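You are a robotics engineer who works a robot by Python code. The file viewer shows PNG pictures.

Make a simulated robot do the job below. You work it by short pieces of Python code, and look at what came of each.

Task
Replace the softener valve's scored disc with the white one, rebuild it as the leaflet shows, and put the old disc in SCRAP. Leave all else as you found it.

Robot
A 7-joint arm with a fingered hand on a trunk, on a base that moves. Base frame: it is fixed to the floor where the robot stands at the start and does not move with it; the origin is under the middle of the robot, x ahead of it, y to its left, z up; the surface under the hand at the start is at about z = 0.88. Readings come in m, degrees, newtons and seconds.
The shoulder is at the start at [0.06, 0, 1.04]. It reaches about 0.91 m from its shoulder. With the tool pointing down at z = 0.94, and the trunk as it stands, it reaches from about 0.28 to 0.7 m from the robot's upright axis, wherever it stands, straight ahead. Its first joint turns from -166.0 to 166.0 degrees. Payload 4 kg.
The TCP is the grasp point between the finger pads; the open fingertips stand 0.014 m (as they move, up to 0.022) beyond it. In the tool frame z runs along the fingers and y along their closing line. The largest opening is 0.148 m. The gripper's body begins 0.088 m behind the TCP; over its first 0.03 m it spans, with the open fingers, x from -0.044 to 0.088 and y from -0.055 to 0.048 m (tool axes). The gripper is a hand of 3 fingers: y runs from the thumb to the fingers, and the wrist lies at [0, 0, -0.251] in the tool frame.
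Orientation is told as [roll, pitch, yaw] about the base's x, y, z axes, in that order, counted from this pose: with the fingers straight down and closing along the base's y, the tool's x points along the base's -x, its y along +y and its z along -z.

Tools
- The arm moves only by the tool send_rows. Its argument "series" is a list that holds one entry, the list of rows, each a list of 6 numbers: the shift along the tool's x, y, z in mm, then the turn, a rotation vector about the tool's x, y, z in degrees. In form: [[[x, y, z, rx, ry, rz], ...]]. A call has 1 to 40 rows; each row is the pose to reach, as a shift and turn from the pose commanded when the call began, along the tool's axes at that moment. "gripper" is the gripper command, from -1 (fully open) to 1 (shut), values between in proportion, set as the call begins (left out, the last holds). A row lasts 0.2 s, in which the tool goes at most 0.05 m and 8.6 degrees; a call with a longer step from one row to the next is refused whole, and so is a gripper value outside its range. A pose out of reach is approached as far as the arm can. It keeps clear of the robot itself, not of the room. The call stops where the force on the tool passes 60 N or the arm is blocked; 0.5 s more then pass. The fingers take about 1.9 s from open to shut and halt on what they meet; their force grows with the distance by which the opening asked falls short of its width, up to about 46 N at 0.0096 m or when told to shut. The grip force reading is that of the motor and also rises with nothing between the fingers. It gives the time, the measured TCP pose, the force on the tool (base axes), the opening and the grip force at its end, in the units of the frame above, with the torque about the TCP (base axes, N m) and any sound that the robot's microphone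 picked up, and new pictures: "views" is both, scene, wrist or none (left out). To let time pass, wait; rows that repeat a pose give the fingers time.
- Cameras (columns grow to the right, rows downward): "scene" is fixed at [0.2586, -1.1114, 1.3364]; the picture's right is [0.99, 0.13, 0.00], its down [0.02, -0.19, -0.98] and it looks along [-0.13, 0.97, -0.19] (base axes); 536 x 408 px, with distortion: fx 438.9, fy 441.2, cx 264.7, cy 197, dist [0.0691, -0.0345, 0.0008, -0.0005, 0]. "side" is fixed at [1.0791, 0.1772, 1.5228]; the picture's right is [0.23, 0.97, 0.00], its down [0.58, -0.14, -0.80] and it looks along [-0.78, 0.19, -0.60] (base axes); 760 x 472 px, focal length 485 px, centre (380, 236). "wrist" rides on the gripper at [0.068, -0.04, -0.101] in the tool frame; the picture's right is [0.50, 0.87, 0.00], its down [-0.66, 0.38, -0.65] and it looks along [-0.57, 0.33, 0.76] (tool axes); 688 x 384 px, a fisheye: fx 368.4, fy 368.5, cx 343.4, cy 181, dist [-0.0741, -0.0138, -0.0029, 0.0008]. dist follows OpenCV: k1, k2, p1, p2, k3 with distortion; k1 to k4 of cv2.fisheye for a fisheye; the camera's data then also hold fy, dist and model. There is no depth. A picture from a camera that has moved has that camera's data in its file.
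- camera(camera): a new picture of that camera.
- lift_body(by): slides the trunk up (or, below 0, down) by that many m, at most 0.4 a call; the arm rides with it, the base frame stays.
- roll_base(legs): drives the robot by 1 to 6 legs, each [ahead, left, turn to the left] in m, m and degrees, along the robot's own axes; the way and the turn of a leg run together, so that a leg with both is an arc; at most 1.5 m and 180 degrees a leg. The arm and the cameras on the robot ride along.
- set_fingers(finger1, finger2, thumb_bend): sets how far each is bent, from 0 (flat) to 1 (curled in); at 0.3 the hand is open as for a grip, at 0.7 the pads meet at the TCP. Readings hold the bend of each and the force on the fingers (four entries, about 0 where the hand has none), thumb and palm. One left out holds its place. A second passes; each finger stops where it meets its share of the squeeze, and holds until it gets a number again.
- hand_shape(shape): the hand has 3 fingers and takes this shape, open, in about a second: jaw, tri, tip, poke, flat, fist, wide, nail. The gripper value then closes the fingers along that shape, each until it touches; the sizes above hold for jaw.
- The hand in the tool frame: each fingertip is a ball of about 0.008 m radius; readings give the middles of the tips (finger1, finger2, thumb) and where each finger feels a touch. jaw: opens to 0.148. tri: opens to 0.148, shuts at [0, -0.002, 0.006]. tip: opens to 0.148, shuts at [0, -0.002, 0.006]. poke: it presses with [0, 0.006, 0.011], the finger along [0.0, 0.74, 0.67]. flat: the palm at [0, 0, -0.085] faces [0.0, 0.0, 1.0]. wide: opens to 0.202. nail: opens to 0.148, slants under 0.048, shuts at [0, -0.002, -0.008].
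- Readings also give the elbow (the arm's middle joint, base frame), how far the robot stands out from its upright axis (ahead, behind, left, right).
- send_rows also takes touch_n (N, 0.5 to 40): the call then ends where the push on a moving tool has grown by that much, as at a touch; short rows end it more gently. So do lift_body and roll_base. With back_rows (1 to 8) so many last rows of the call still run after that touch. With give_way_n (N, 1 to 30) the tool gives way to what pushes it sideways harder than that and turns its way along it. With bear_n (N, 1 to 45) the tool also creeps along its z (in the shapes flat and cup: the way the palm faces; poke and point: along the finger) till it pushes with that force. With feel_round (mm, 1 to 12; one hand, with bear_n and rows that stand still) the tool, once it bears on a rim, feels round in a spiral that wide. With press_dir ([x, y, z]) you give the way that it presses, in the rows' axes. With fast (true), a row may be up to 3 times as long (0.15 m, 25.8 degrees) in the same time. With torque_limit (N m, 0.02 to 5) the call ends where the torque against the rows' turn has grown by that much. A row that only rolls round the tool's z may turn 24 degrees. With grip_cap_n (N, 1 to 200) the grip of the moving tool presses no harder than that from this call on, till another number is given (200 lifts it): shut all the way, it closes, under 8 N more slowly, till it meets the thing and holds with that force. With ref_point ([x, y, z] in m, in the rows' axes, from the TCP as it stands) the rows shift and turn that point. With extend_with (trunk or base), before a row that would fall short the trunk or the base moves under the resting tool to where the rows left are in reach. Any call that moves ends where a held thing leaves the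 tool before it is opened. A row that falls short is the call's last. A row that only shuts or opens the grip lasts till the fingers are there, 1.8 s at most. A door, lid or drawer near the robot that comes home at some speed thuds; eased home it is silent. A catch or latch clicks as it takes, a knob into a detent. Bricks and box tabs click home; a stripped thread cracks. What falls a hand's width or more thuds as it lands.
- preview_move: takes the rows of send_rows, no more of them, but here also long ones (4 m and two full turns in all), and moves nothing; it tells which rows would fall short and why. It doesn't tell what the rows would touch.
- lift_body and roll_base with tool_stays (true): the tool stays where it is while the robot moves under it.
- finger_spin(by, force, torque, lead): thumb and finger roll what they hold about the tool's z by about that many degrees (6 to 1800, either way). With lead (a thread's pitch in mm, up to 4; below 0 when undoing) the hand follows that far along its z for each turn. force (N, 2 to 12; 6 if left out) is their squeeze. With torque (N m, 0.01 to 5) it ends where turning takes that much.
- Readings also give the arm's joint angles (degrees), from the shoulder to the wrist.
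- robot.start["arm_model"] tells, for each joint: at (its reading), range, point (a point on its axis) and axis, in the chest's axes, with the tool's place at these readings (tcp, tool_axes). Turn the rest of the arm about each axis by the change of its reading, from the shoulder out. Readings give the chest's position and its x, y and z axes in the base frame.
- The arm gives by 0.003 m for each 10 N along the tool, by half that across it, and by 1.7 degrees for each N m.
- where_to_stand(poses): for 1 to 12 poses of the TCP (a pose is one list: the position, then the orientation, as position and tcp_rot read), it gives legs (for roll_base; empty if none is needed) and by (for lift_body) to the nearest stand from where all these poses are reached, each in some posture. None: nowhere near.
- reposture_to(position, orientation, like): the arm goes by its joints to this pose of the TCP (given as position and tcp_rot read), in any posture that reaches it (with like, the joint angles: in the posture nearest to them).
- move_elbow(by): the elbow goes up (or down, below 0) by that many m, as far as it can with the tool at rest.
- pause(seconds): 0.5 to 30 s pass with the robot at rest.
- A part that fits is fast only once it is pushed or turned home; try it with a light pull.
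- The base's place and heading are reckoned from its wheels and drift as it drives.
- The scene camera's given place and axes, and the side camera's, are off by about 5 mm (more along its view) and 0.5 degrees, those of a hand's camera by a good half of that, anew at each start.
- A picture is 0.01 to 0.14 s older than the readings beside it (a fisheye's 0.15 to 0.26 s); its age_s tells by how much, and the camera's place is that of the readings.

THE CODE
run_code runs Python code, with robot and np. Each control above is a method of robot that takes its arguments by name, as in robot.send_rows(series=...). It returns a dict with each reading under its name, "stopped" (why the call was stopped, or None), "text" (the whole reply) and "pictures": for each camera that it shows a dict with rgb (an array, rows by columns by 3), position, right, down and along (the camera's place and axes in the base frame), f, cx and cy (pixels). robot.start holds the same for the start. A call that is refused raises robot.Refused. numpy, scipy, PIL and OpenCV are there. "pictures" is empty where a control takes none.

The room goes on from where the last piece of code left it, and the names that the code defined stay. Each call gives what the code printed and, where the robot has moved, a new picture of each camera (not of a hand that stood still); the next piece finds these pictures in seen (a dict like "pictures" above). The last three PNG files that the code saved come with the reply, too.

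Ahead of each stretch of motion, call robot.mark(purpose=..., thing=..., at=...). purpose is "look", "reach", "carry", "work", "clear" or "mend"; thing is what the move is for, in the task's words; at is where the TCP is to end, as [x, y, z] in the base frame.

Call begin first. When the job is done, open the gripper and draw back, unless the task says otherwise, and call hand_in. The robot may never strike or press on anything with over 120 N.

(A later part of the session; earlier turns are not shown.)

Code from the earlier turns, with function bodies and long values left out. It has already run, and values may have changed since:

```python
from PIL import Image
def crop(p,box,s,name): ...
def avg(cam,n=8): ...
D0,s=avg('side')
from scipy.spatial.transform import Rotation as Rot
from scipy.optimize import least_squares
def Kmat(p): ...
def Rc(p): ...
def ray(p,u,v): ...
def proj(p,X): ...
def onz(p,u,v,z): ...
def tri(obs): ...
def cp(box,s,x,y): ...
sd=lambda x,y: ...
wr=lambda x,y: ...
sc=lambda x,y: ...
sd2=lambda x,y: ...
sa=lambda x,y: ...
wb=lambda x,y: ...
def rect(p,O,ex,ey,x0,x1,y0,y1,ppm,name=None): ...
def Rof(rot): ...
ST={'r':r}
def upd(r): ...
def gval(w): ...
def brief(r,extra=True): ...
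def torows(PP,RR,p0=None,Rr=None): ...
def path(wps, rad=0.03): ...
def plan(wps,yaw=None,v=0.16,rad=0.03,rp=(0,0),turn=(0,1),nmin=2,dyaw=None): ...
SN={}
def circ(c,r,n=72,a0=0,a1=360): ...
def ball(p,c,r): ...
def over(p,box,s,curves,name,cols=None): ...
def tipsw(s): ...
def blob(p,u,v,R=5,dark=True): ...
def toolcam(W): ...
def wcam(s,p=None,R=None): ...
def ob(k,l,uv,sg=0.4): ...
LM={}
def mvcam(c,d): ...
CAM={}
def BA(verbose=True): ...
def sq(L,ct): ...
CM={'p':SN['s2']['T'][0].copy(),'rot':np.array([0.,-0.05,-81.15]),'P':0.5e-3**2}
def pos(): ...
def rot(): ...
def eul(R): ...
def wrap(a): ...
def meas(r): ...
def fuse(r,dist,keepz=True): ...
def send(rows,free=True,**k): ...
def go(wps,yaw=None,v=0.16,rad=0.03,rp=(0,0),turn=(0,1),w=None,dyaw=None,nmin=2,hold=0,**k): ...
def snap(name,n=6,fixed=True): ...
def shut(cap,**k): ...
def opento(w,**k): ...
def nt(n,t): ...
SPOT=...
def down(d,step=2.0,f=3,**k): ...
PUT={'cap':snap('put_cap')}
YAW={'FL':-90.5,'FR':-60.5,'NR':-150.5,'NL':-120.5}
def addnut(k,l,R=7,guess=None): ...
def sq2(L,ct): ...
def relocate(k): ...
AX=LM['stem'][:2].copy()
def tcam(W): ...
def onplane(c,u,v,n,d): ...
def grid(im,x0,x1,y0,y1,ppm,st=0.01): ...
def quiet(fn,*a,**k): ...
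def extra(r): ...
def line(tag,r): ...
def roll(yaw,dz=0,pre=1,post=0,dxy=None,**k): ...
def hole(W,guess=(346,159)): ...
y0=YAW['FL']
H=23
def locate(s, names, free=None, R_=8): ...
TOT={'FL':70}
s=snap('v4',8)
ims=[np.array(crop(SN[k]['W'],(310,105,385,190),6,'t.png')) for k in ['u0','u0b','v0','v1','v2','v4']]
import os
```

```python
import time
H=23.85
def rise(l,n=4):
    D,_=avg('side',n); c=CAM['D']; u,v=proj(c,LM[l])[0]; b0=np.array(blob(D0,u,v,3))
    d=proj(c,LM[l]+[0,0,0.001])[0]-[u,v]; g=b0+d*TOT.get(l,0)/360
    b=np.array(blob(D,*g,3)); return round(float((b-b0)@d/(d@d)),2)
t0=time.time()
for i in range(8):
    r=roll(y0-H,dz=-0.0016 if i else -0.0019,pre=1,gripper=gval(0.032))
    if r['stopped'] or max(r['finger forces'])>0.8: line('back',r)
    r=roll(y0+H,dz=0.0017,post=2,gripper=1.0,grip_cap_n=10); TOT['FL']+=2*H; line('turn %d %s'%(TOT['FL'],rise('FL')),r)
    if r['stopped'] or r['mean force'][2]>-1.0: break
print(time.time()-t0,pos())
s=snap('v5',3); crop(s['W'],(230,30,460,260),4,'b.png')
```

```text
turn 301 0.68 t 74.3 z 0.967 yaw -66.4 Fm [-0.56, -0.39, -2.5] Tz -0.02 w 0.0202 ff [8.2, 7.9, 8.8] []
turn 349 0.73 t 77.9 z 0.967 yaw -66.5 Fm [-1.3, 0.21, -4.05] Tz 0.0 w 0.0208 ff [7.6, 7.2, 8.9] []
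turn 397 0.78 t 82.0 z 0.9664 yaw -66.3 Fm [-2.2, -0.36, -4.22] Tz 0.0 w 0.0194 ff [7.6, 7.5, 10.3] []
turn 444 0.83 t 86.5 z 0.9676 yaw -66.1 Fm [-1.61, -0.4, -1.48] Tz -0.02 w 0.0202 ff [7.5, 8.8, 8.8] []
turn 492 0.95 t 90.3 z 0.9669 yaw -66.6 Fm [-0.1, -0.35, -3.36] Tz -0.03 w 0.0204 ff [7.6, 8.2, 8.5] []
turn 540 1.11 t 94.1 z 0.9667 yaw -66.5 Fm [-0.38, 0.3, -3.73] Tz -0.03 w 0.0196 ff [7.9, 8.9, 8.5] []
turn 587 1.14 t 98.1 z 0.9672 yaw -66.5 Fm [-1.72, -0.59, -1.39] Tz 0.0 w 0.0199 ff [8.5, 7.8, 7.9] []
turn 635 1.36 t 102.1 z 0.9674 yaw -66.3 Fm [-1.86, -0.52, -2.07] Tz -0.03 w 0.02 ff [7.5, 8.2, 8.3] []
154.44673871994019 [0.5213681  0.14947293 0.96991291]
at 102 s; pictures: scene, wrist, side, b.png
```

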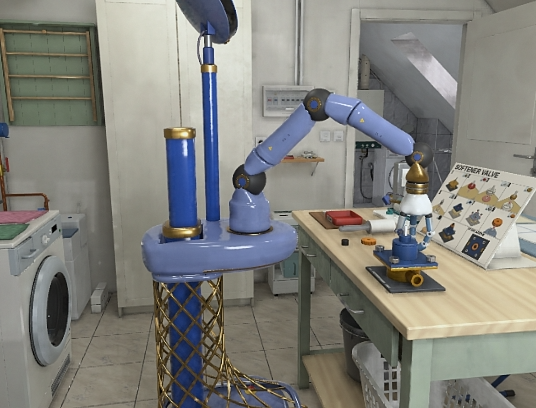

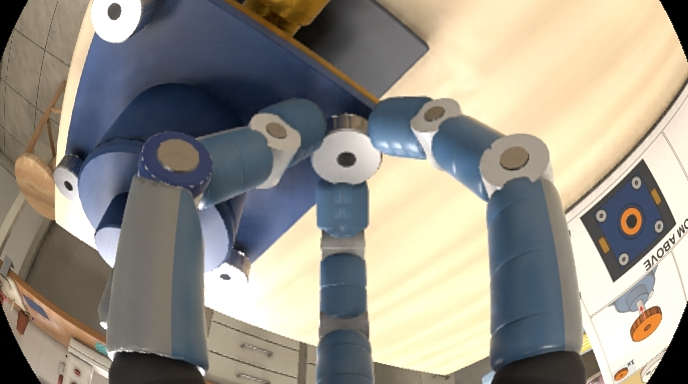

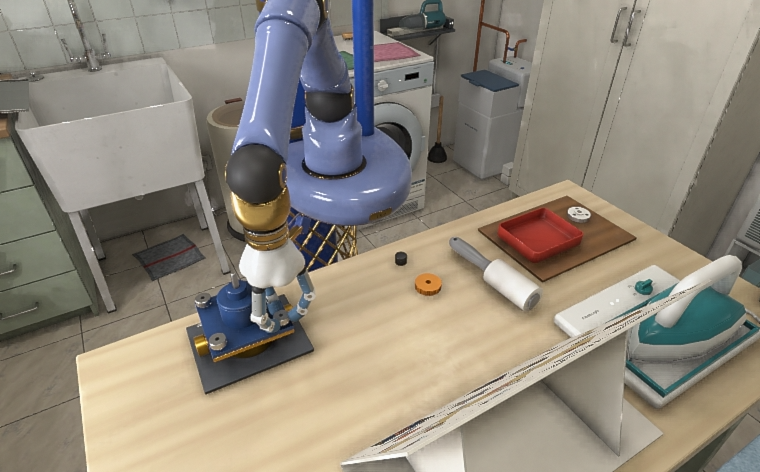

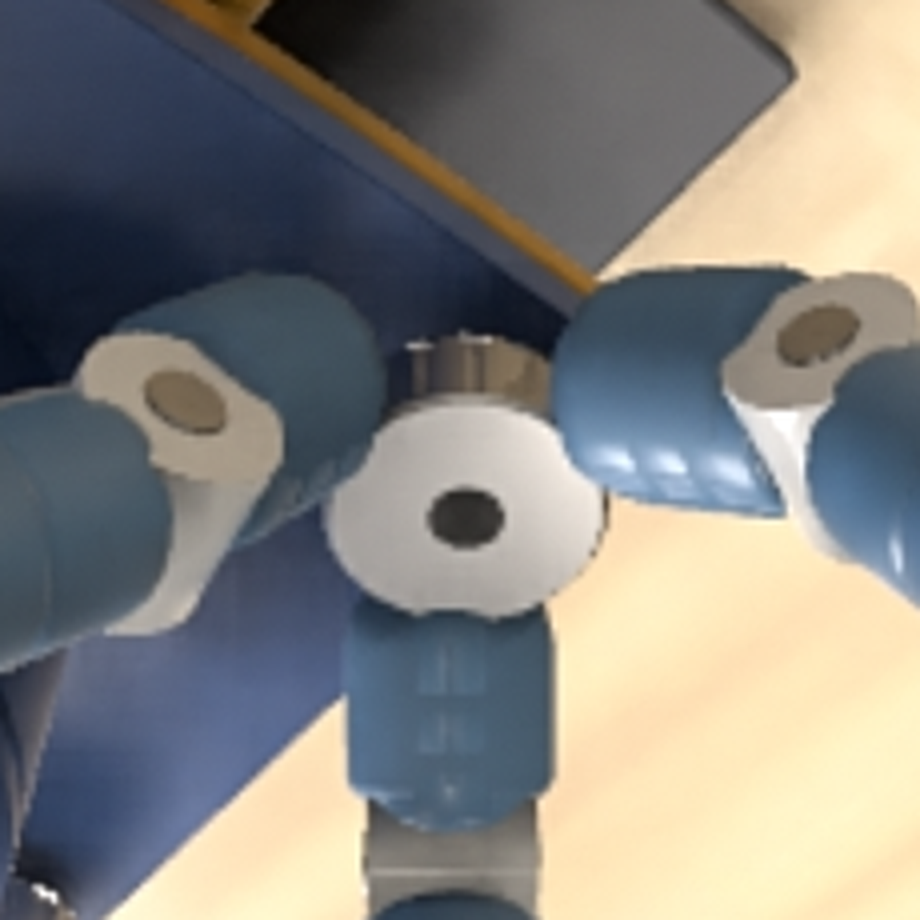

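```python
def undo(l,n,cap=11):
    y0=YAW[l]
    for i in range(n):
        r=roll(y0-H,dz=-0.00195,pre=1,gripper=gval(0.032))
        if r['stopped'] or max(r['finger forces'])>0.8: line('back',r)
        r=roll(y0+H,dz=0.00205,post=2,gripper=1.0,grip_cap_n=cap); TOT[l]+=2*H; line('turn %d %s'%(TOT[l],rise(l)),r)
        if r['stopped'] or r['mean force'][2]>-1.0: return True
    return False
print(undo('FL',10),pos())
s=snap('v6',3); crop(s['W'],(230,30,460,260),4,'b.png')
```

```text
turn 683 1.52 t 105.8 z 0.9673 yaw -66.5 Fm [-2.39, -1.17, -4.1] Tz -0.03 w 0.0192 ff [8.6, 8.8, 11.3] []
turn 731 1.79 t 110.0 z 0.9686 yaw -66.5 Fm [-0.34, 0.34, -4.47] Tz -0.01 w 0.0208 ff [7.9, 9.4, 9.1] []
turn 778 1.76 t 114.2 z 0.9676 yaw -66.4 Fm [-1.64, -0.15, -3.19] Tz -0.05 w 0.0207 ff [8.7, 8.8, 9.3] []
turn 826 2.02 t 118.0 z 0.9677 yaw -66.4 Fm [-0.36, -0.24, -3.97] Tz -0.05 w 0.02 ff [8.6, 9.4, 8.9] []
turn 874 2.09 t 122.1 z 0.9678 yaw -66.4 Fm [-0.49, -0.63, -3.86] Tz -0.03 w 0.0201 ff [8.6, 8.8, 9.4] []
turn 921 2.36 t 126.2 z 0.9685 yaw -66.6 Fm [-1.07, -0.14, -4.11] Tz -0.01 w 0.0193 ff [8.0, 9.7, 10.6] []
turn 969 2.49 t 130.4 z 0.9677 yaw -66.3 Fm [-0.53, -0.04, -4.2] Tz -0.05 w 0.0215 ff [8.6, 9.0, 7.9] []
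turn 1017 2.69 t 134.3 z 0.968 yaw -66.4 Fm [-0.27, -0.22, -4.06] Tz 0.0 w 0.0195 ff [9.0, 10.5, 8.4] []
turn 1064 2.69 t 138.4 z 0.968 yaw -66.3 Fm [0.35, -0.88, -4.42] Tz 0.0 w 0.0198 ff [8.8, 9.5, 9.0] []
turn 1112 2.81 t 142.6 z 0.9693 yaw -66.6 Fm [-0.66, 0.65, -5.36] Tz 0.0 w 0.0206 ff [8.4, 8.9, 8.8] []
False [0.52136762 0.14947272 0.97091291]
at 143 s; pictures: scene, wrist, side, b.png
```

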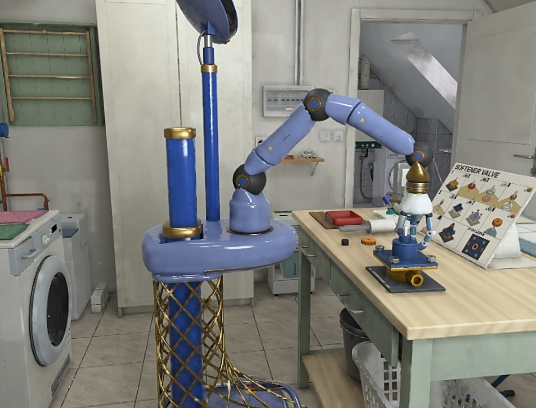

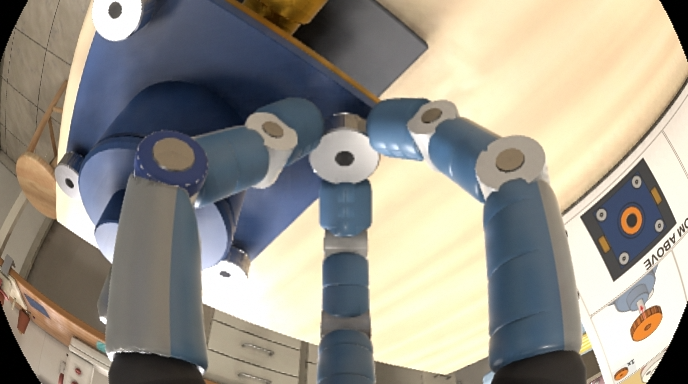

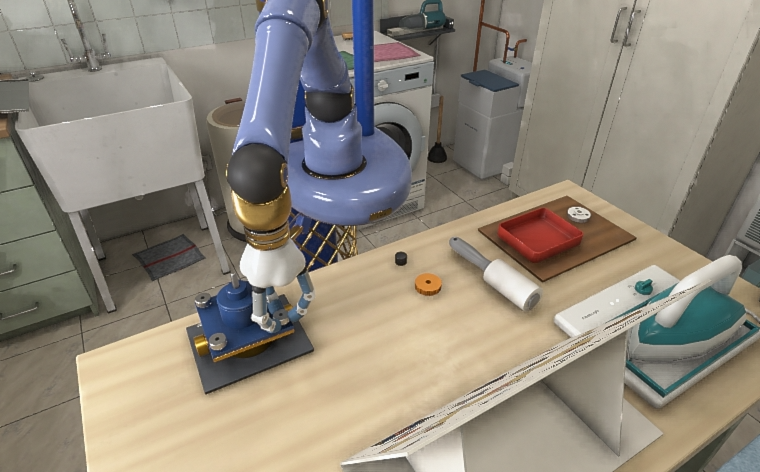

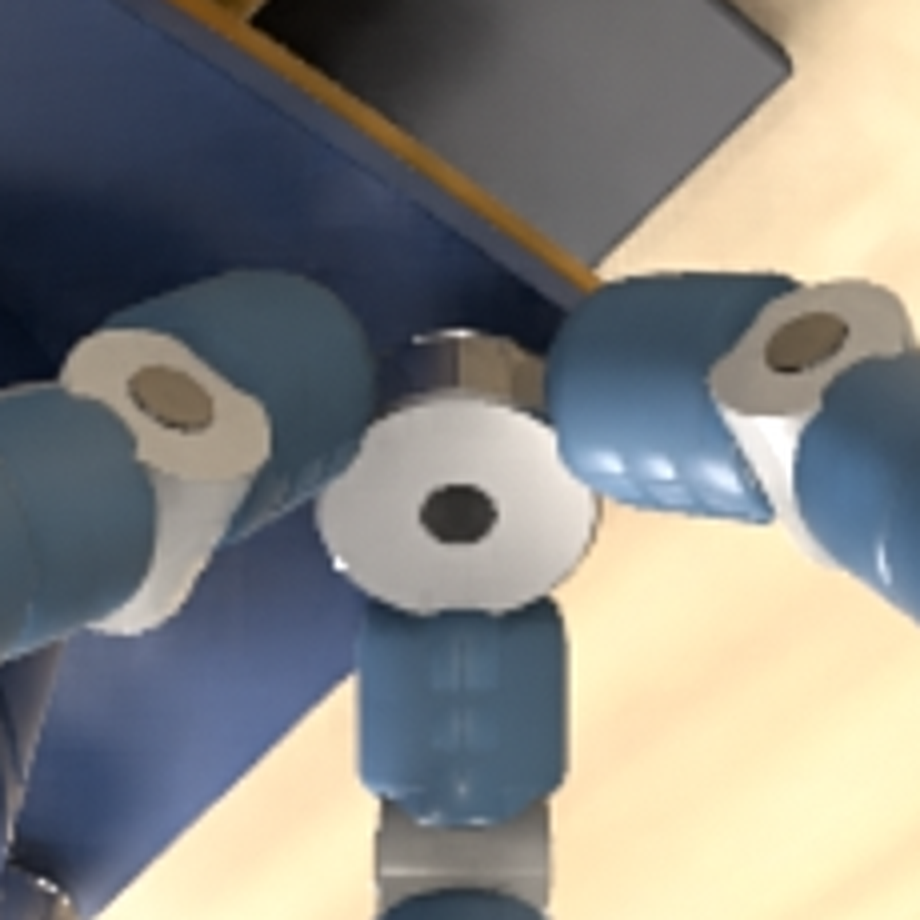

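```python
print(undo('FL',9),pos())
s=snap('v7',3); crop(s['W'],(230,30,460,260),4,'b.png');crop(s['D'],(250,285,315,345),12,'a.png')
```

```text
turn 1160 5.31 t 147.0 z 0.9706 yaw -66.2 Fm [-0.4, -1.46, -2.72] Tz -0.02 w 0.019 ff [10.6, 10.3, 10.2] []
turn 1208 5.44 t 150.9 z 0.9706 yaw -66.3 Fm [-0.68, 0.0, -0.89] Tz -0.01 w 0.0215 ff [9.4, 9.3, 9.6] []
True [0.52136752 0.14947268 0.97111291]
at 151 s; pictures: scene, wrist, side, b.png, a.png
```

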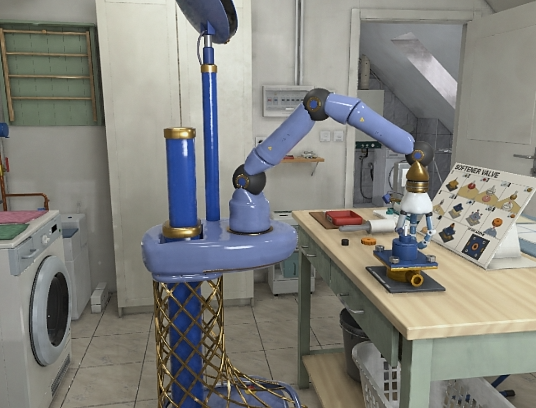

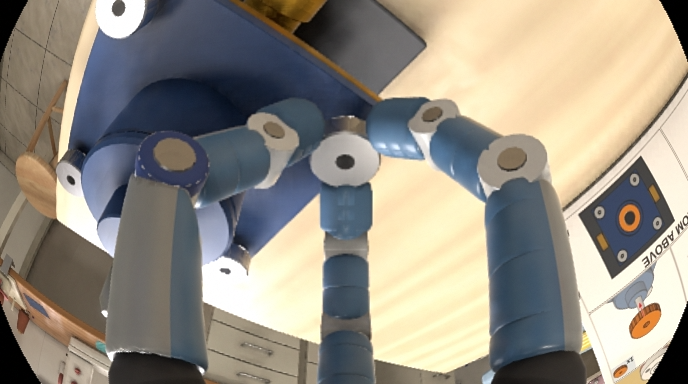

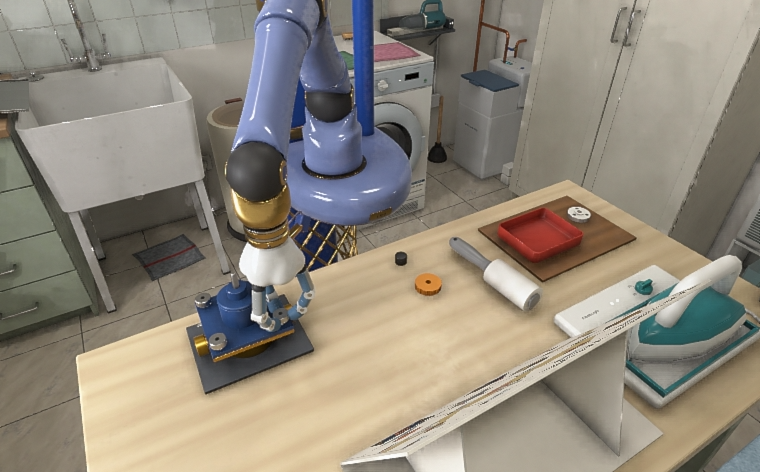

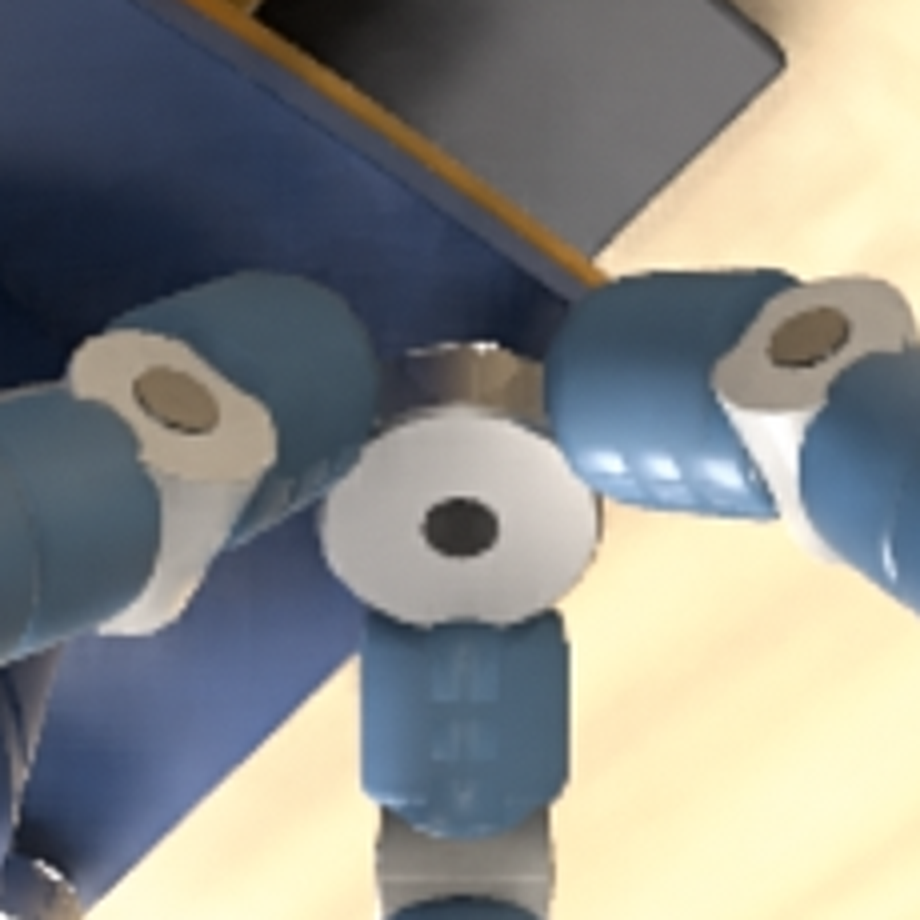

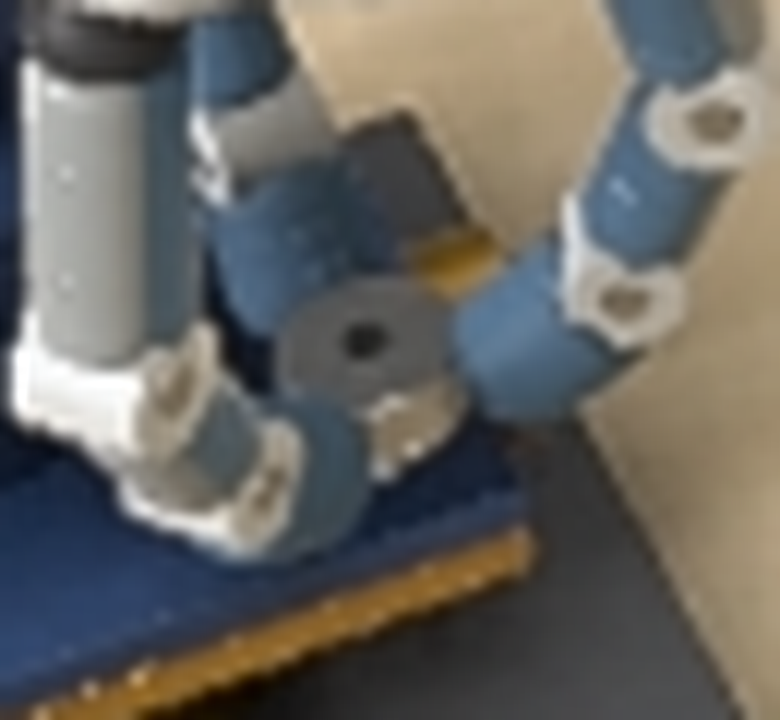

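```python
q=LM['FL'][:2]
robot.mark(purpose='carry',thing='thumb nut',at=[*SPOT['n1'],0.898])
r=send([[0,0,-z,0,0,0] for z in (2,4,7,11,16,21,26)],touch_n=6)
s=snap('w0'); crop(s['W'],(230,10,460,240),5,'b.png');crop(s['D'],(250,275,315,345),12,'a.png');crop(s['S'],(385,210,450,290),12,'c.png')
```

```text
t=152.7 pos=[0.5204, 0.1507, 0.9971] rot=[0.0, 0.1, -66.5] F=[0.2, -0.2, 0.1] T=[0.02, 0.02, -0.01] w=0.0215 gf=11.0 ff=[9.1, 9.6, 0.0, 0.0, 9.4, 0.0] j7=-42.3 stopped=None
   | touch: [[0.0096, 0.0054, 0.0043], [-0.0117, 0.0057, 0.0042], [-0.0011, -0.0116, 0.0051]]
   | joints allow a turn about the tool's z of: [250.0, -160.0]
   est [0.5213 0.1497 0.9972] [  0.    0.  -66.6] meas-est mm [-0.2  0.7  0.2]
at 153 s; pictures: scene, wrist, side, b.png, a.png, c.png
```

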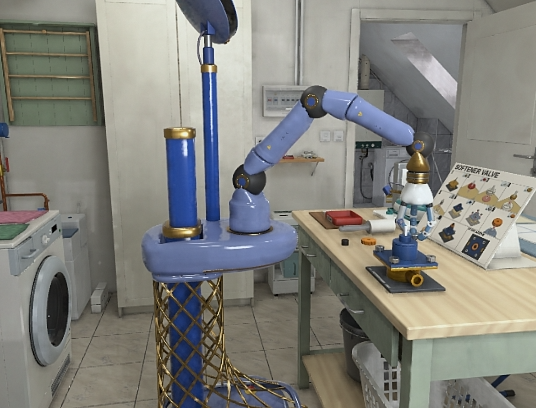

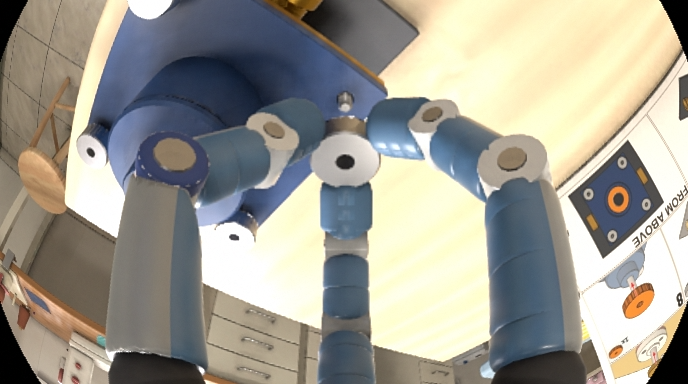

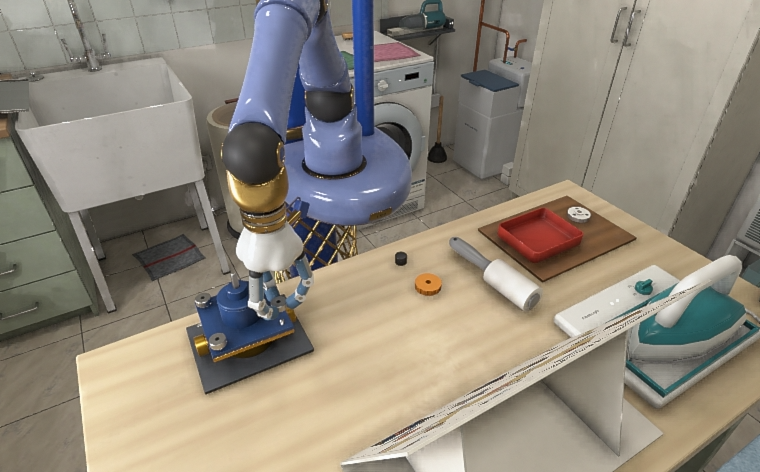

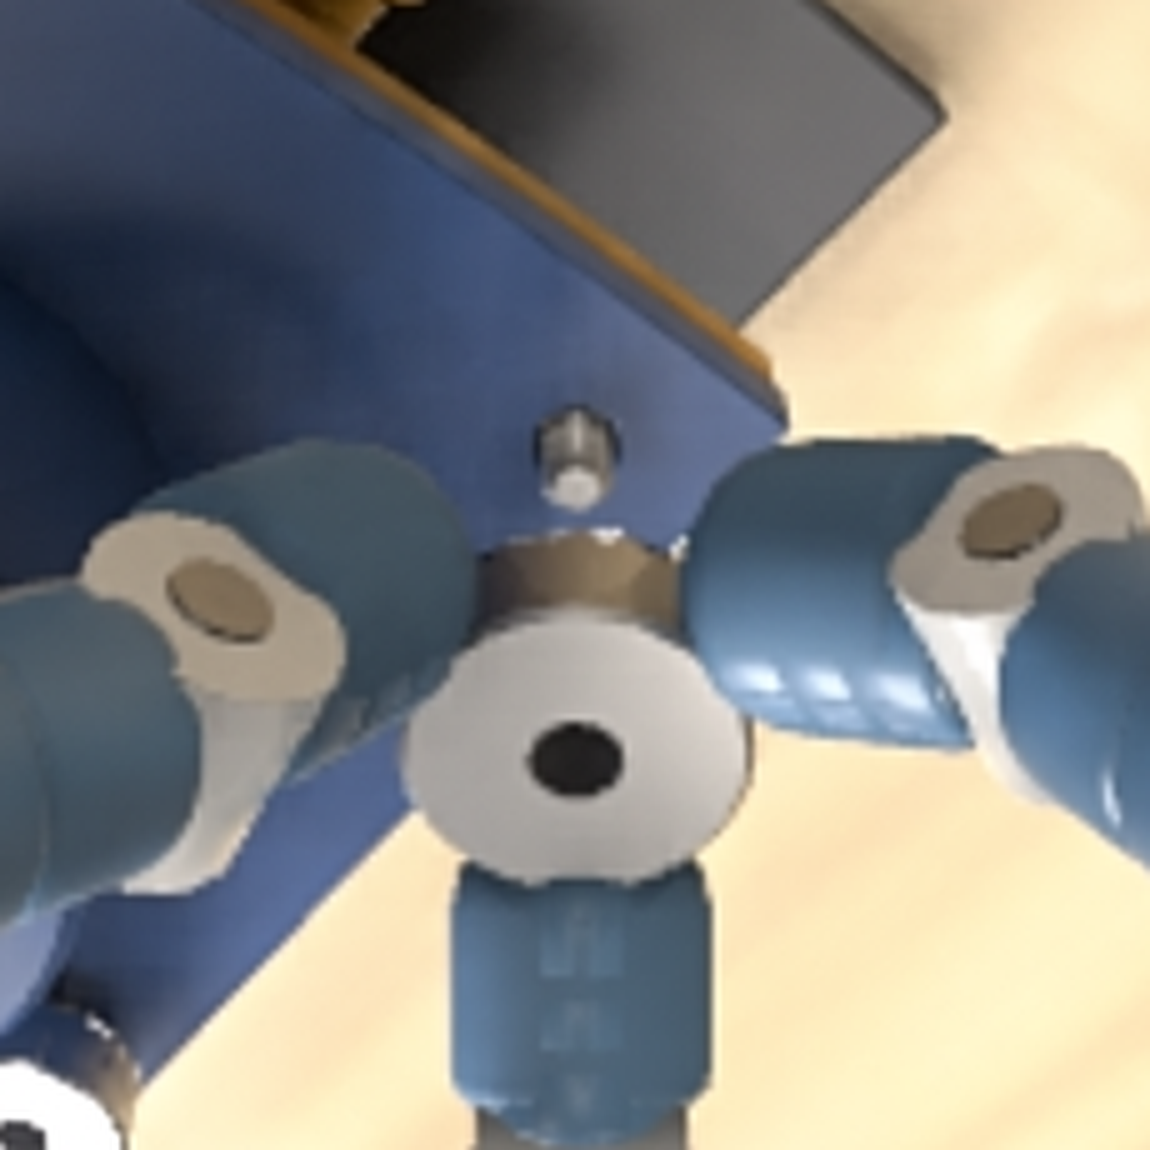

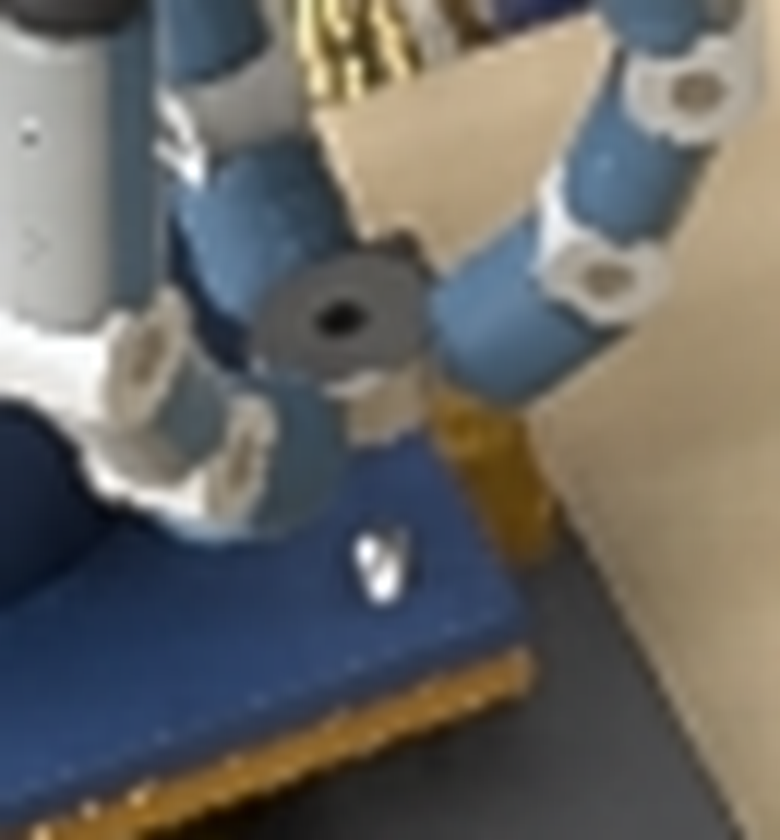

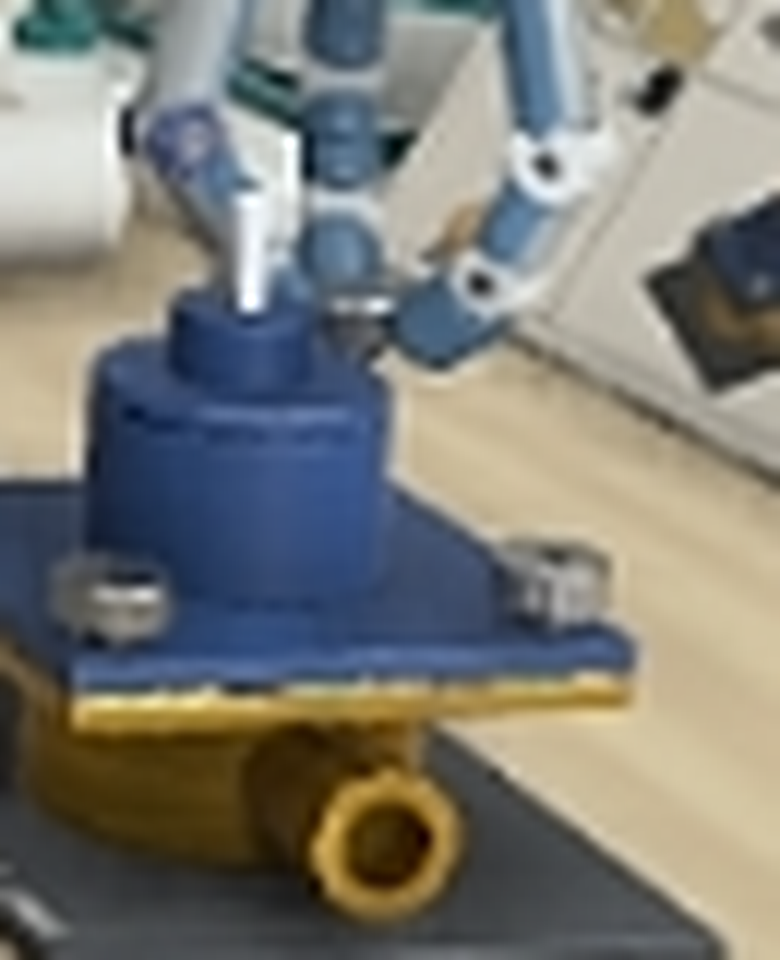

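```python
s=SPOT['n1']
r=go([[*(q*0.4+s*0.6),0.99],[*s,0.95],[*s,0.904]],v=0.18,rad=[0.06,0.03])
r=down(0.012,step=1.5,f=2.5)
robot.mark(purpose='clear',thing='thumb nut',at=pos().round(4).tolist())
r=opento(0.036)
PUT['n1']=snap('put_n1')
crop(PUT['n1']['W'],(230,30,460,260),4,'b.png')
```

```text
t=155.4 pos=[0.5485, 0.3959, 0.9046] rot=[-0.1, 0.1, -66.5] F=[0.1, 0.7, -0.3] T=[0.0, -0.03, 0.01] w=0.0213 gf=8.3 ff=[5.9, 6.4, 0.1, 0.0, 6.7, 0.1] j7=-14.2 stopped=None
   | touch: [[0.0101, 0.005, 0.0057], [-0.0121, 0.006, 0.0058], [-0.0015, -0.0113, 0.006]]
   | joints allow a turn about the tool's z of: [220.0, -190.0]
   est [0.5494 0.3964 0.9044] [ -0.    0.  -66.6] meas-est mm [-0.5 -0.3  0.3]
t=157.3 pos=[0.549, 0.3987, 0.897] rot=[-0.1, 0.1, -66.5] F=[-0.1, -0.9, 1.1] T=[-0.01, 0.03, 0.02] w=0.0212 gf=8.7 ff=[6.9, 7.9, 0.1, 0.1, 8.2, 0.0] j7=-14.1 stopped=stopped in row 7: the force on the tool changed by as much as was asked; the commanded pose now lies on the row's line, as far along as the tool got
   | touch: [[0.0099, 0.0042, 0.006], [-0.0121, 0.0058, 0.0047], [-0.0015, -0.0124, 0.0062]]
   | joints allow a turn about the tool's z of: [220.0, -190.0]
   | stopped in row 7: the force on the tool changed by as much as was asked; the commanded pose now lies on the row's line, as far along as the tool got
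   est [0.5494 0.3964 0.8978] [ -0.    0.  -66.6] meas-est mm [-0.1  1.7  0. ]
t=158.4 pos=[0.5489, 0.3988, 0.8965] rot=[-0.1, 0.1, -66.5] F=[0.4, 0.6, -0.3] T=[-0.01, -0.01, -0.01] w=0.0352 gf=0.0 ff=[0.0, 0.0, 0.1, 0.0, 0.0, 0.0] j7=-14.1 stopped=None
   | mean force: [-0.21, -0.4, 1.04]
   | joints allow a turn about the tool's z of: [220.0, -190.0]
   est [0.5494 0.3964 0.8978] [ -0.    0.  -66.6] meas-est mm [-0.4  2.  -0.9]
at 158 s; pictures: scene, wrist, side, b.png
```

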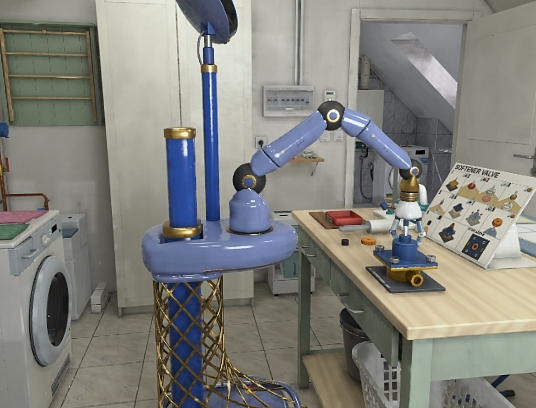

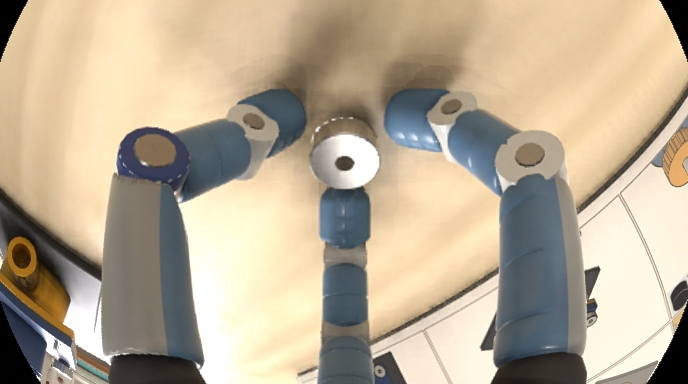

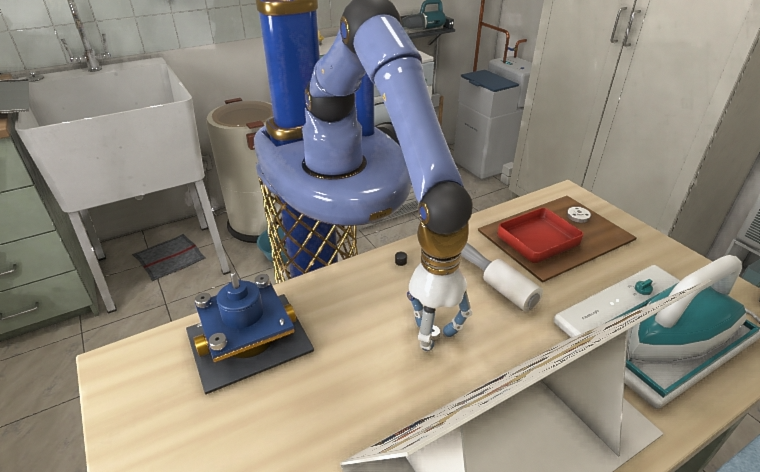

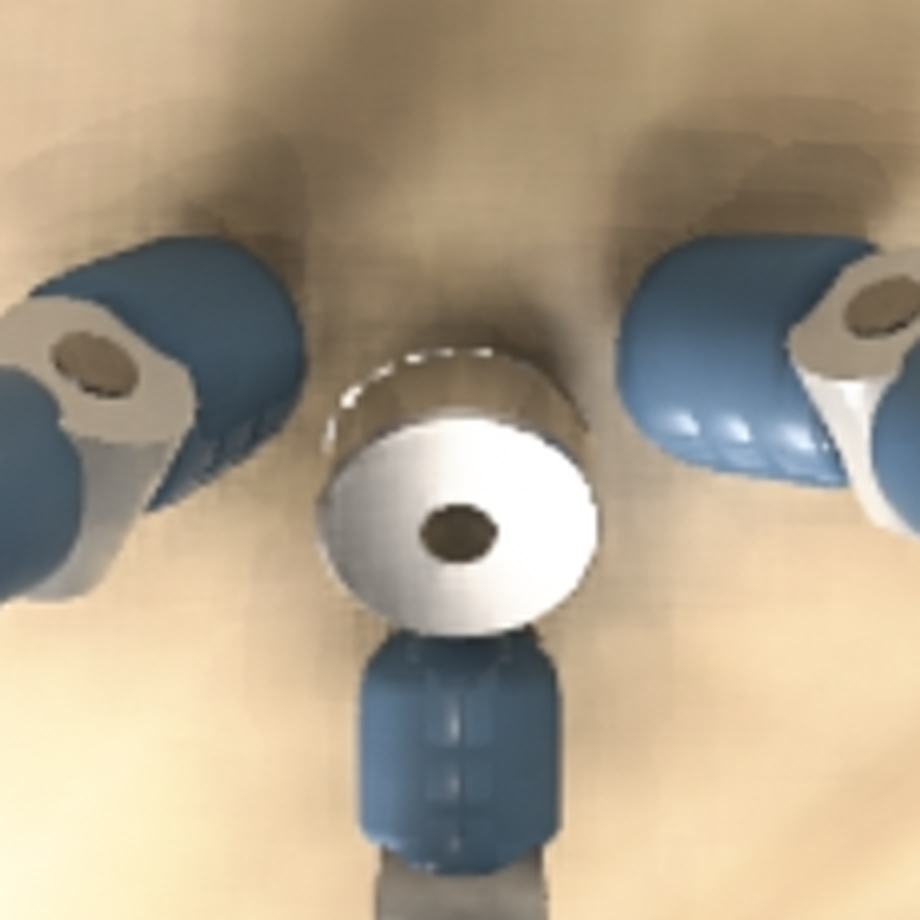

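```python
s=pos()[:2]; q=LM['FR'][:2]
robot.mark(purpose='reach',thing='thumb nut',at=[*q,0.9665])
r=go([[*s,0.97],[*(q*0.5+s*0.5),1.06],[*q,1.065],[*q,0.992]],yaw=YAW['FR']-20,v=0.2,rad=[0.04,0.08,0.02],hold=2)
sx=snap('x0')
c=wcam(sx)
over(c,(130,0,560,300),3,[circ(LM['FR'],0.0125),circ(LM['NR'],0.0125),[LM['FR']],[LM['NR']],[LM['NL']],circ([*AX,0.993],0.032)],'a.png');
```

```text
t=162.3 pos=[0.5449, 0.0535, 0.9906] rot=[0.2, 0.2, -80.3] F=[-1.1, -0.6, -0.2] T=[0.02, 0.02, -0.02] w=0.0357 gf=0.1 ff=[0.0, 0.0, 0.0, 0.0, 0.1, 0.1] j7=-38.5 stopped=None
   | mean force: [0.12, 0.25, 0.1]
   | joints allow a turn about the tool's z of: [230.0, -150.0]
   est [0.5458 0.0531 0.9916] [  0.1   0.1 -80.4] meas-est mm [-0.1  0.3 -0.1]
at 162 s; pictures: scene, wrist, side, a.png
```

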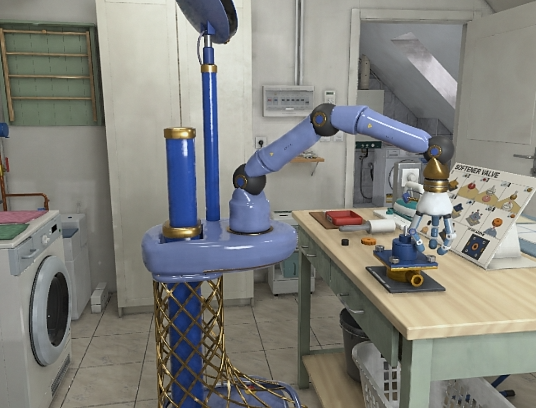

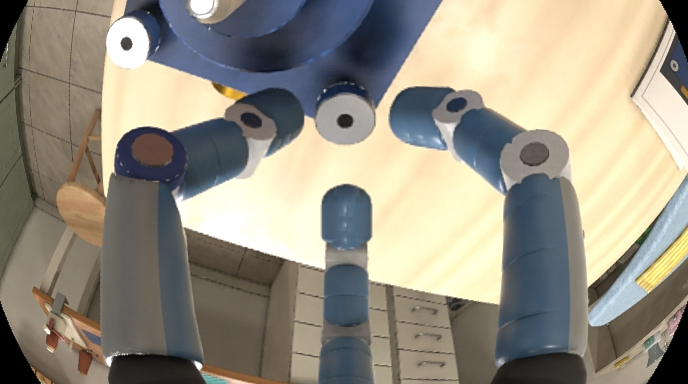

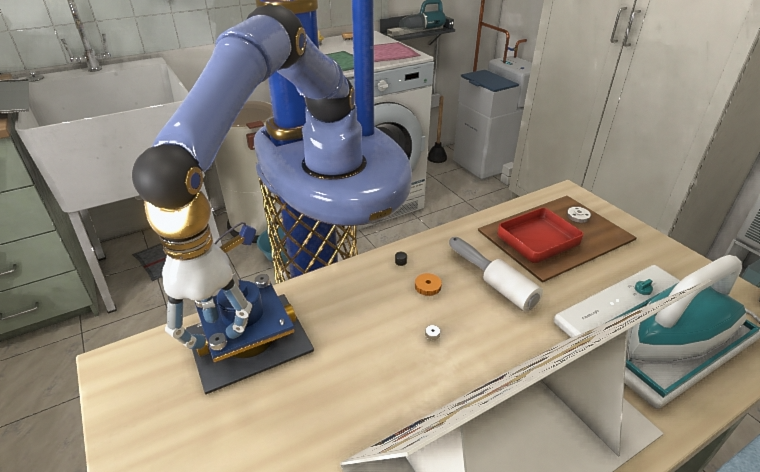

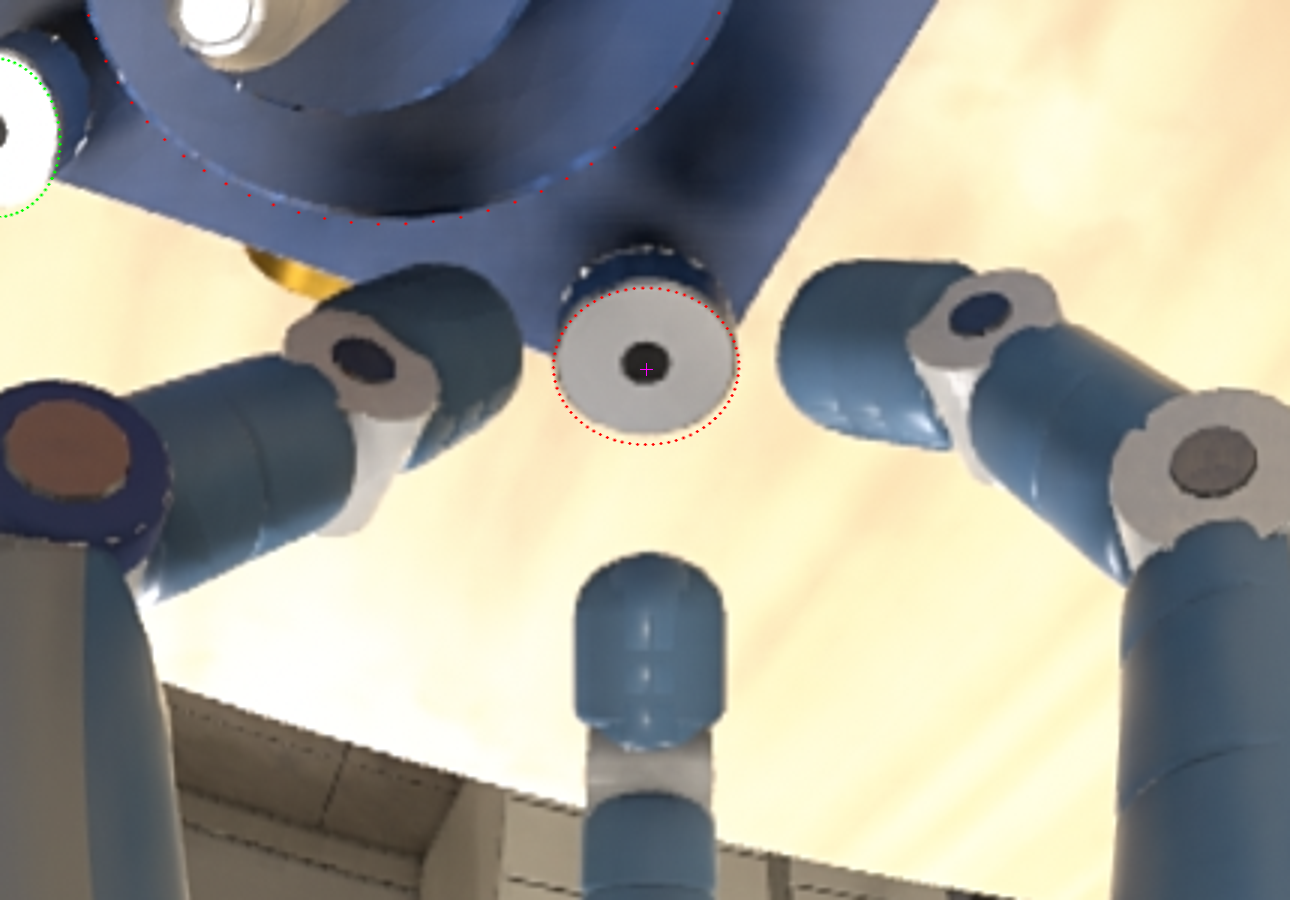

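```python
def fixxy(s,X,R_=10,guess=None):
    c=wcam(s); g=proj(c,X)[0] if guess is None else guess
    uv=blob(s['W'],*g,R_); e=np.array(X)-onz(c,*uv,X[2]); print('xy correction mm',(e[:2]*1e3).round(2),np.round(uv,1)); return e
addnut('x0','FR',10);addnut('x0','NR',9)
e=fixxy(sx,LM['FR']); CM['p']=CM['p']+e; CM['P']=0.0004**2
r=go([[*q,0.9665]],v=0.06,yaw=YAW['FR']-23,hold=1)
sx=snap('x1',3,False); e=fixxy(sx,LM['FR'],12)
robot.mark(purpose='work',thing='thumb nut',at=[*q,0.9665])
y0=YAW['FR']
r=quiet(shut,14); line('grip',r)
r=send([[0,0,0,0,0,-a] for a in (2,4,7,11,17,23)],torque_limit=0.08,free=False)
```

```text
x0 FR [344.8 120.5] [-0.1 -2.2]
x0 NR [126.1  43.3] [ 0.1 -2.5]
xy correction mm [ 0.71 -0.77] [344.8 120.5]
t=163.3 pos=[0.545, 0.054, 0.9656] rot=[-0.1, -0.1, -83.4] F=[-1.1, 0.5, -0.1] T=[0.02, -0.02, 0.03] w=0.0357 gf=0.1 ff=[0.1, 0.0, 0.1, 0.0, 0.1, 0.0] j7=-35.3 stopped=None
   | joints allow a turn about the tool's z of: [230.0, -160.0]
   est [0.546  0.0527 0.9664] [ -0.   -0.  -83.5] meas-est mm [-0.7  1.4 -0.2]
xy correction mm [ 0.44 -0.74] [345.9 157.6]
grip t 164.5 z 0.9652 yaw -83.4 Fm [0.17, 0.27, 0.13] Tz 0.02 w 0.019 ff [12.6, 12.0, 11.7] []
t=166.1 pos=[0.545, 0.054, 0.9652] rot=[-0.3, 0.0, -60.6] F=[-3.5, 1.7, 0.6] T=[0.02, 0.06, -0.01] w=0.0192 gf=13.5 ff=[13.1, 13.0, 0.0, 0.1, 12.8, 0.0] j7=-56.0 stopped=None
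   | touch: [[0.0103, 0.0068, 0.0064], [-0.0104, 0.006, 0.0064], [-0.0003, -0.0119, 0.0051]]
   | joints allow a turn about the tool's z of: [250.0, -130.0]
   est [0.546  0.0527 0.9664] [ -0.   -0.  -60.5] meas-est mm [-0.9  1.3 -0.7]
at 166 s; pictures: scene, wrist, side
```

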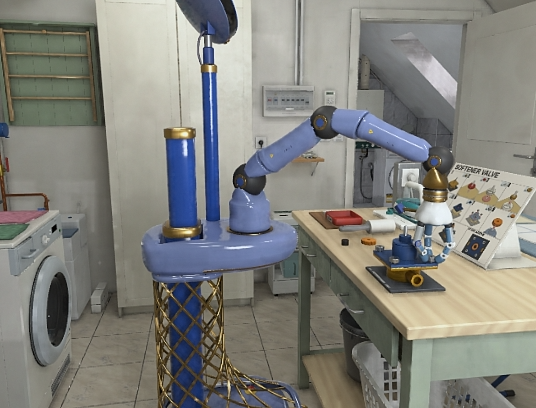

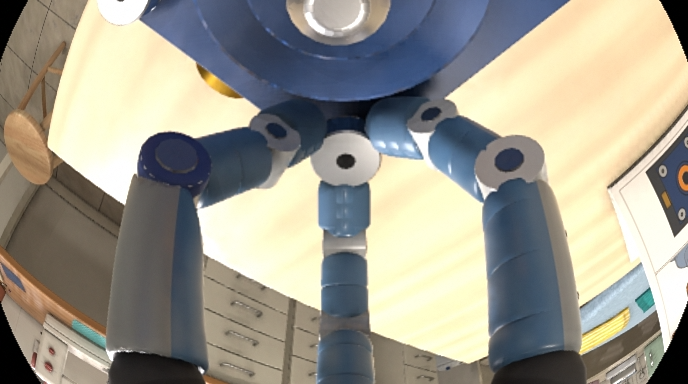

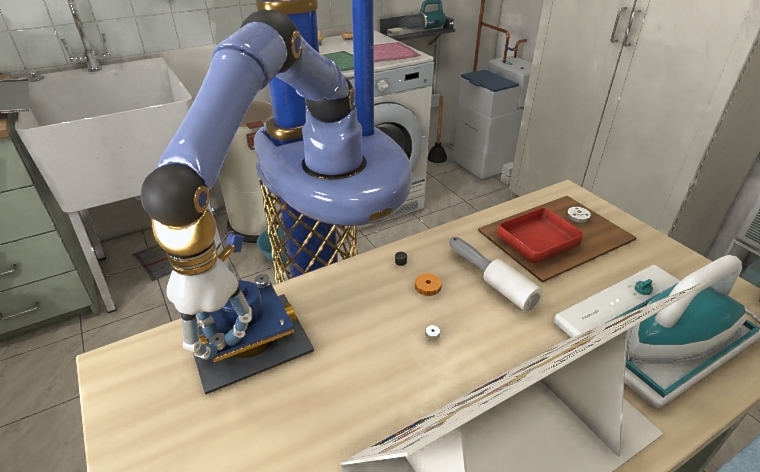

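```python
r=quiet(opento,0.036,grip_cap_n=12); line('open',r); print(r['fingertips'])
sx=snap('x2',3); 
def offs(s,ztop):
    # nut centre minus hand axis, base xy
    c=wcam(s); g=proj(c,[*s['pos'][:2],ztop])[0]; uv=blob(s['W'],*g,12); return (onz(c,*uv,ztop)-s['pos'])[:2],np.round(uv,1)
o,uv=offs(sx,0.9654); print(o*1e3,uv)
TOT['FR']=23; print('rise',rise('FR'))
def loop_rows(centre,sense,narcs,rho=0.026,d=0.0175,al=40,start=0,dz=0.0,step=20):
    yaw=rot()[2]; p0=pos(); PP=[]
    for k in range(narcs):
        az=np.radians(yaw+30-sense*120*(k+start)); u=np.array([np.cos(az),np.sin(az)])
        angs=np.linspace(-al,al,int(round(2*al/step))+1)*sense
        if k>0:
            a=az+np.radians(angs[0]); nxt=centre+d*np.array([np.cos(a),np.sin(a)])-rho*u
            PP.append([*(0.5*(np.array(PP[-1][:2])+nxt)),PP[-1][2]])
        else:
            a=az+np.radians(angs[0]); nxt=centre+d*np.array([np.cos(a),np.sin(a)])-rho*u
            PP.append([*(0.4*centre+0.6*nxt),p0[2]])
        for j,a in enumerate(az+np.radians(angs)):
            PP.append([*(centre+d*np.array([np.cos(a),np.sin(a)])-rho*u),p0[2]+dz*(k+j/len(angs))/narcs])
    PP.append([*(0.5*centre+0.5*np.array(PP[-1][:2])),p0[2]+dz]); PP.append([*centre,p0[2]+dz])
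    return torows(PP,[Rof(rot())]*len(PP))
rows=loop_rows(pos()[:2]+o,+1,3,dz=0.0005); print(len(rows),np.round(np.array(rows)[:,:2],1).tolist())
r=send(rows+[rows[-1]],free=False)
TOT['FR']=300; print('rise',rise('FR'))
sx=snap('x3',3); crop(sx['W'],(230,30,460,260),4,'b.png')
print(np.abs(sx['D']['rgb'][340:400,230:320].astype(int)-SN['x2']['D']['rgb'][340:400,230:320]).mean())
```

```text
open t 167.3 z 0.9669 yaw -60.6 Fm [-1.25, 0.13, -0.97] Tz 0.02 w 0.0375 ff [0.0, 0.0, 0.0] []
[[0.0226, 0.0125, 0.0068], [-0.023, 0.013, 0.0055], [-0.0003, -0.0259, 0.0048]]
[-0.67762606 -0.47064628] [343.8 157.7]
rise 0.07
20 [[3.1, -10.4], [5.2, -16.9], [5.2, -10.8], [7.3, -5.1], [11.2, -0.4], [16.5, 2.6], [13.8, 7.2], [11.2, 11.8], [5.9, 8.7], [-0.1, 7.7], [-6.1, 8.7], [-11.3, 11.8], [-14.0, 7.2], [-16.6, 2.6], [-11.3, -0.4], [-7.4, -5.1], [-5.4, -10.8], [-5.4, -16.9], [-2.7, -8.8], [-0.1, -0.8]]
t=171.7 pos=[0.5447, 0.0519, 0.9678] rot=[-0.3, 0.0, -60.6] F=[0.0, 0.0, 0.3] T=[-0.02, -0.03, -0.01] w=0.0362 gf=0.1 ff=[0.0, 0.0, 0.0, 0.1, 0.0, 0.0] j7=-56.1 stopped=None
   | joints allow a turn about the tool's z of: [250.0, -130.0]
   est [0.5453 0.0522 0.9669] [ -0.   -0.  -60.5] meas-est mm [-0.2 -0.3  1.3]
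rise 0.07
0.9105555555555556
at 172 s; pictures: scene, wrist, side, b.png
```

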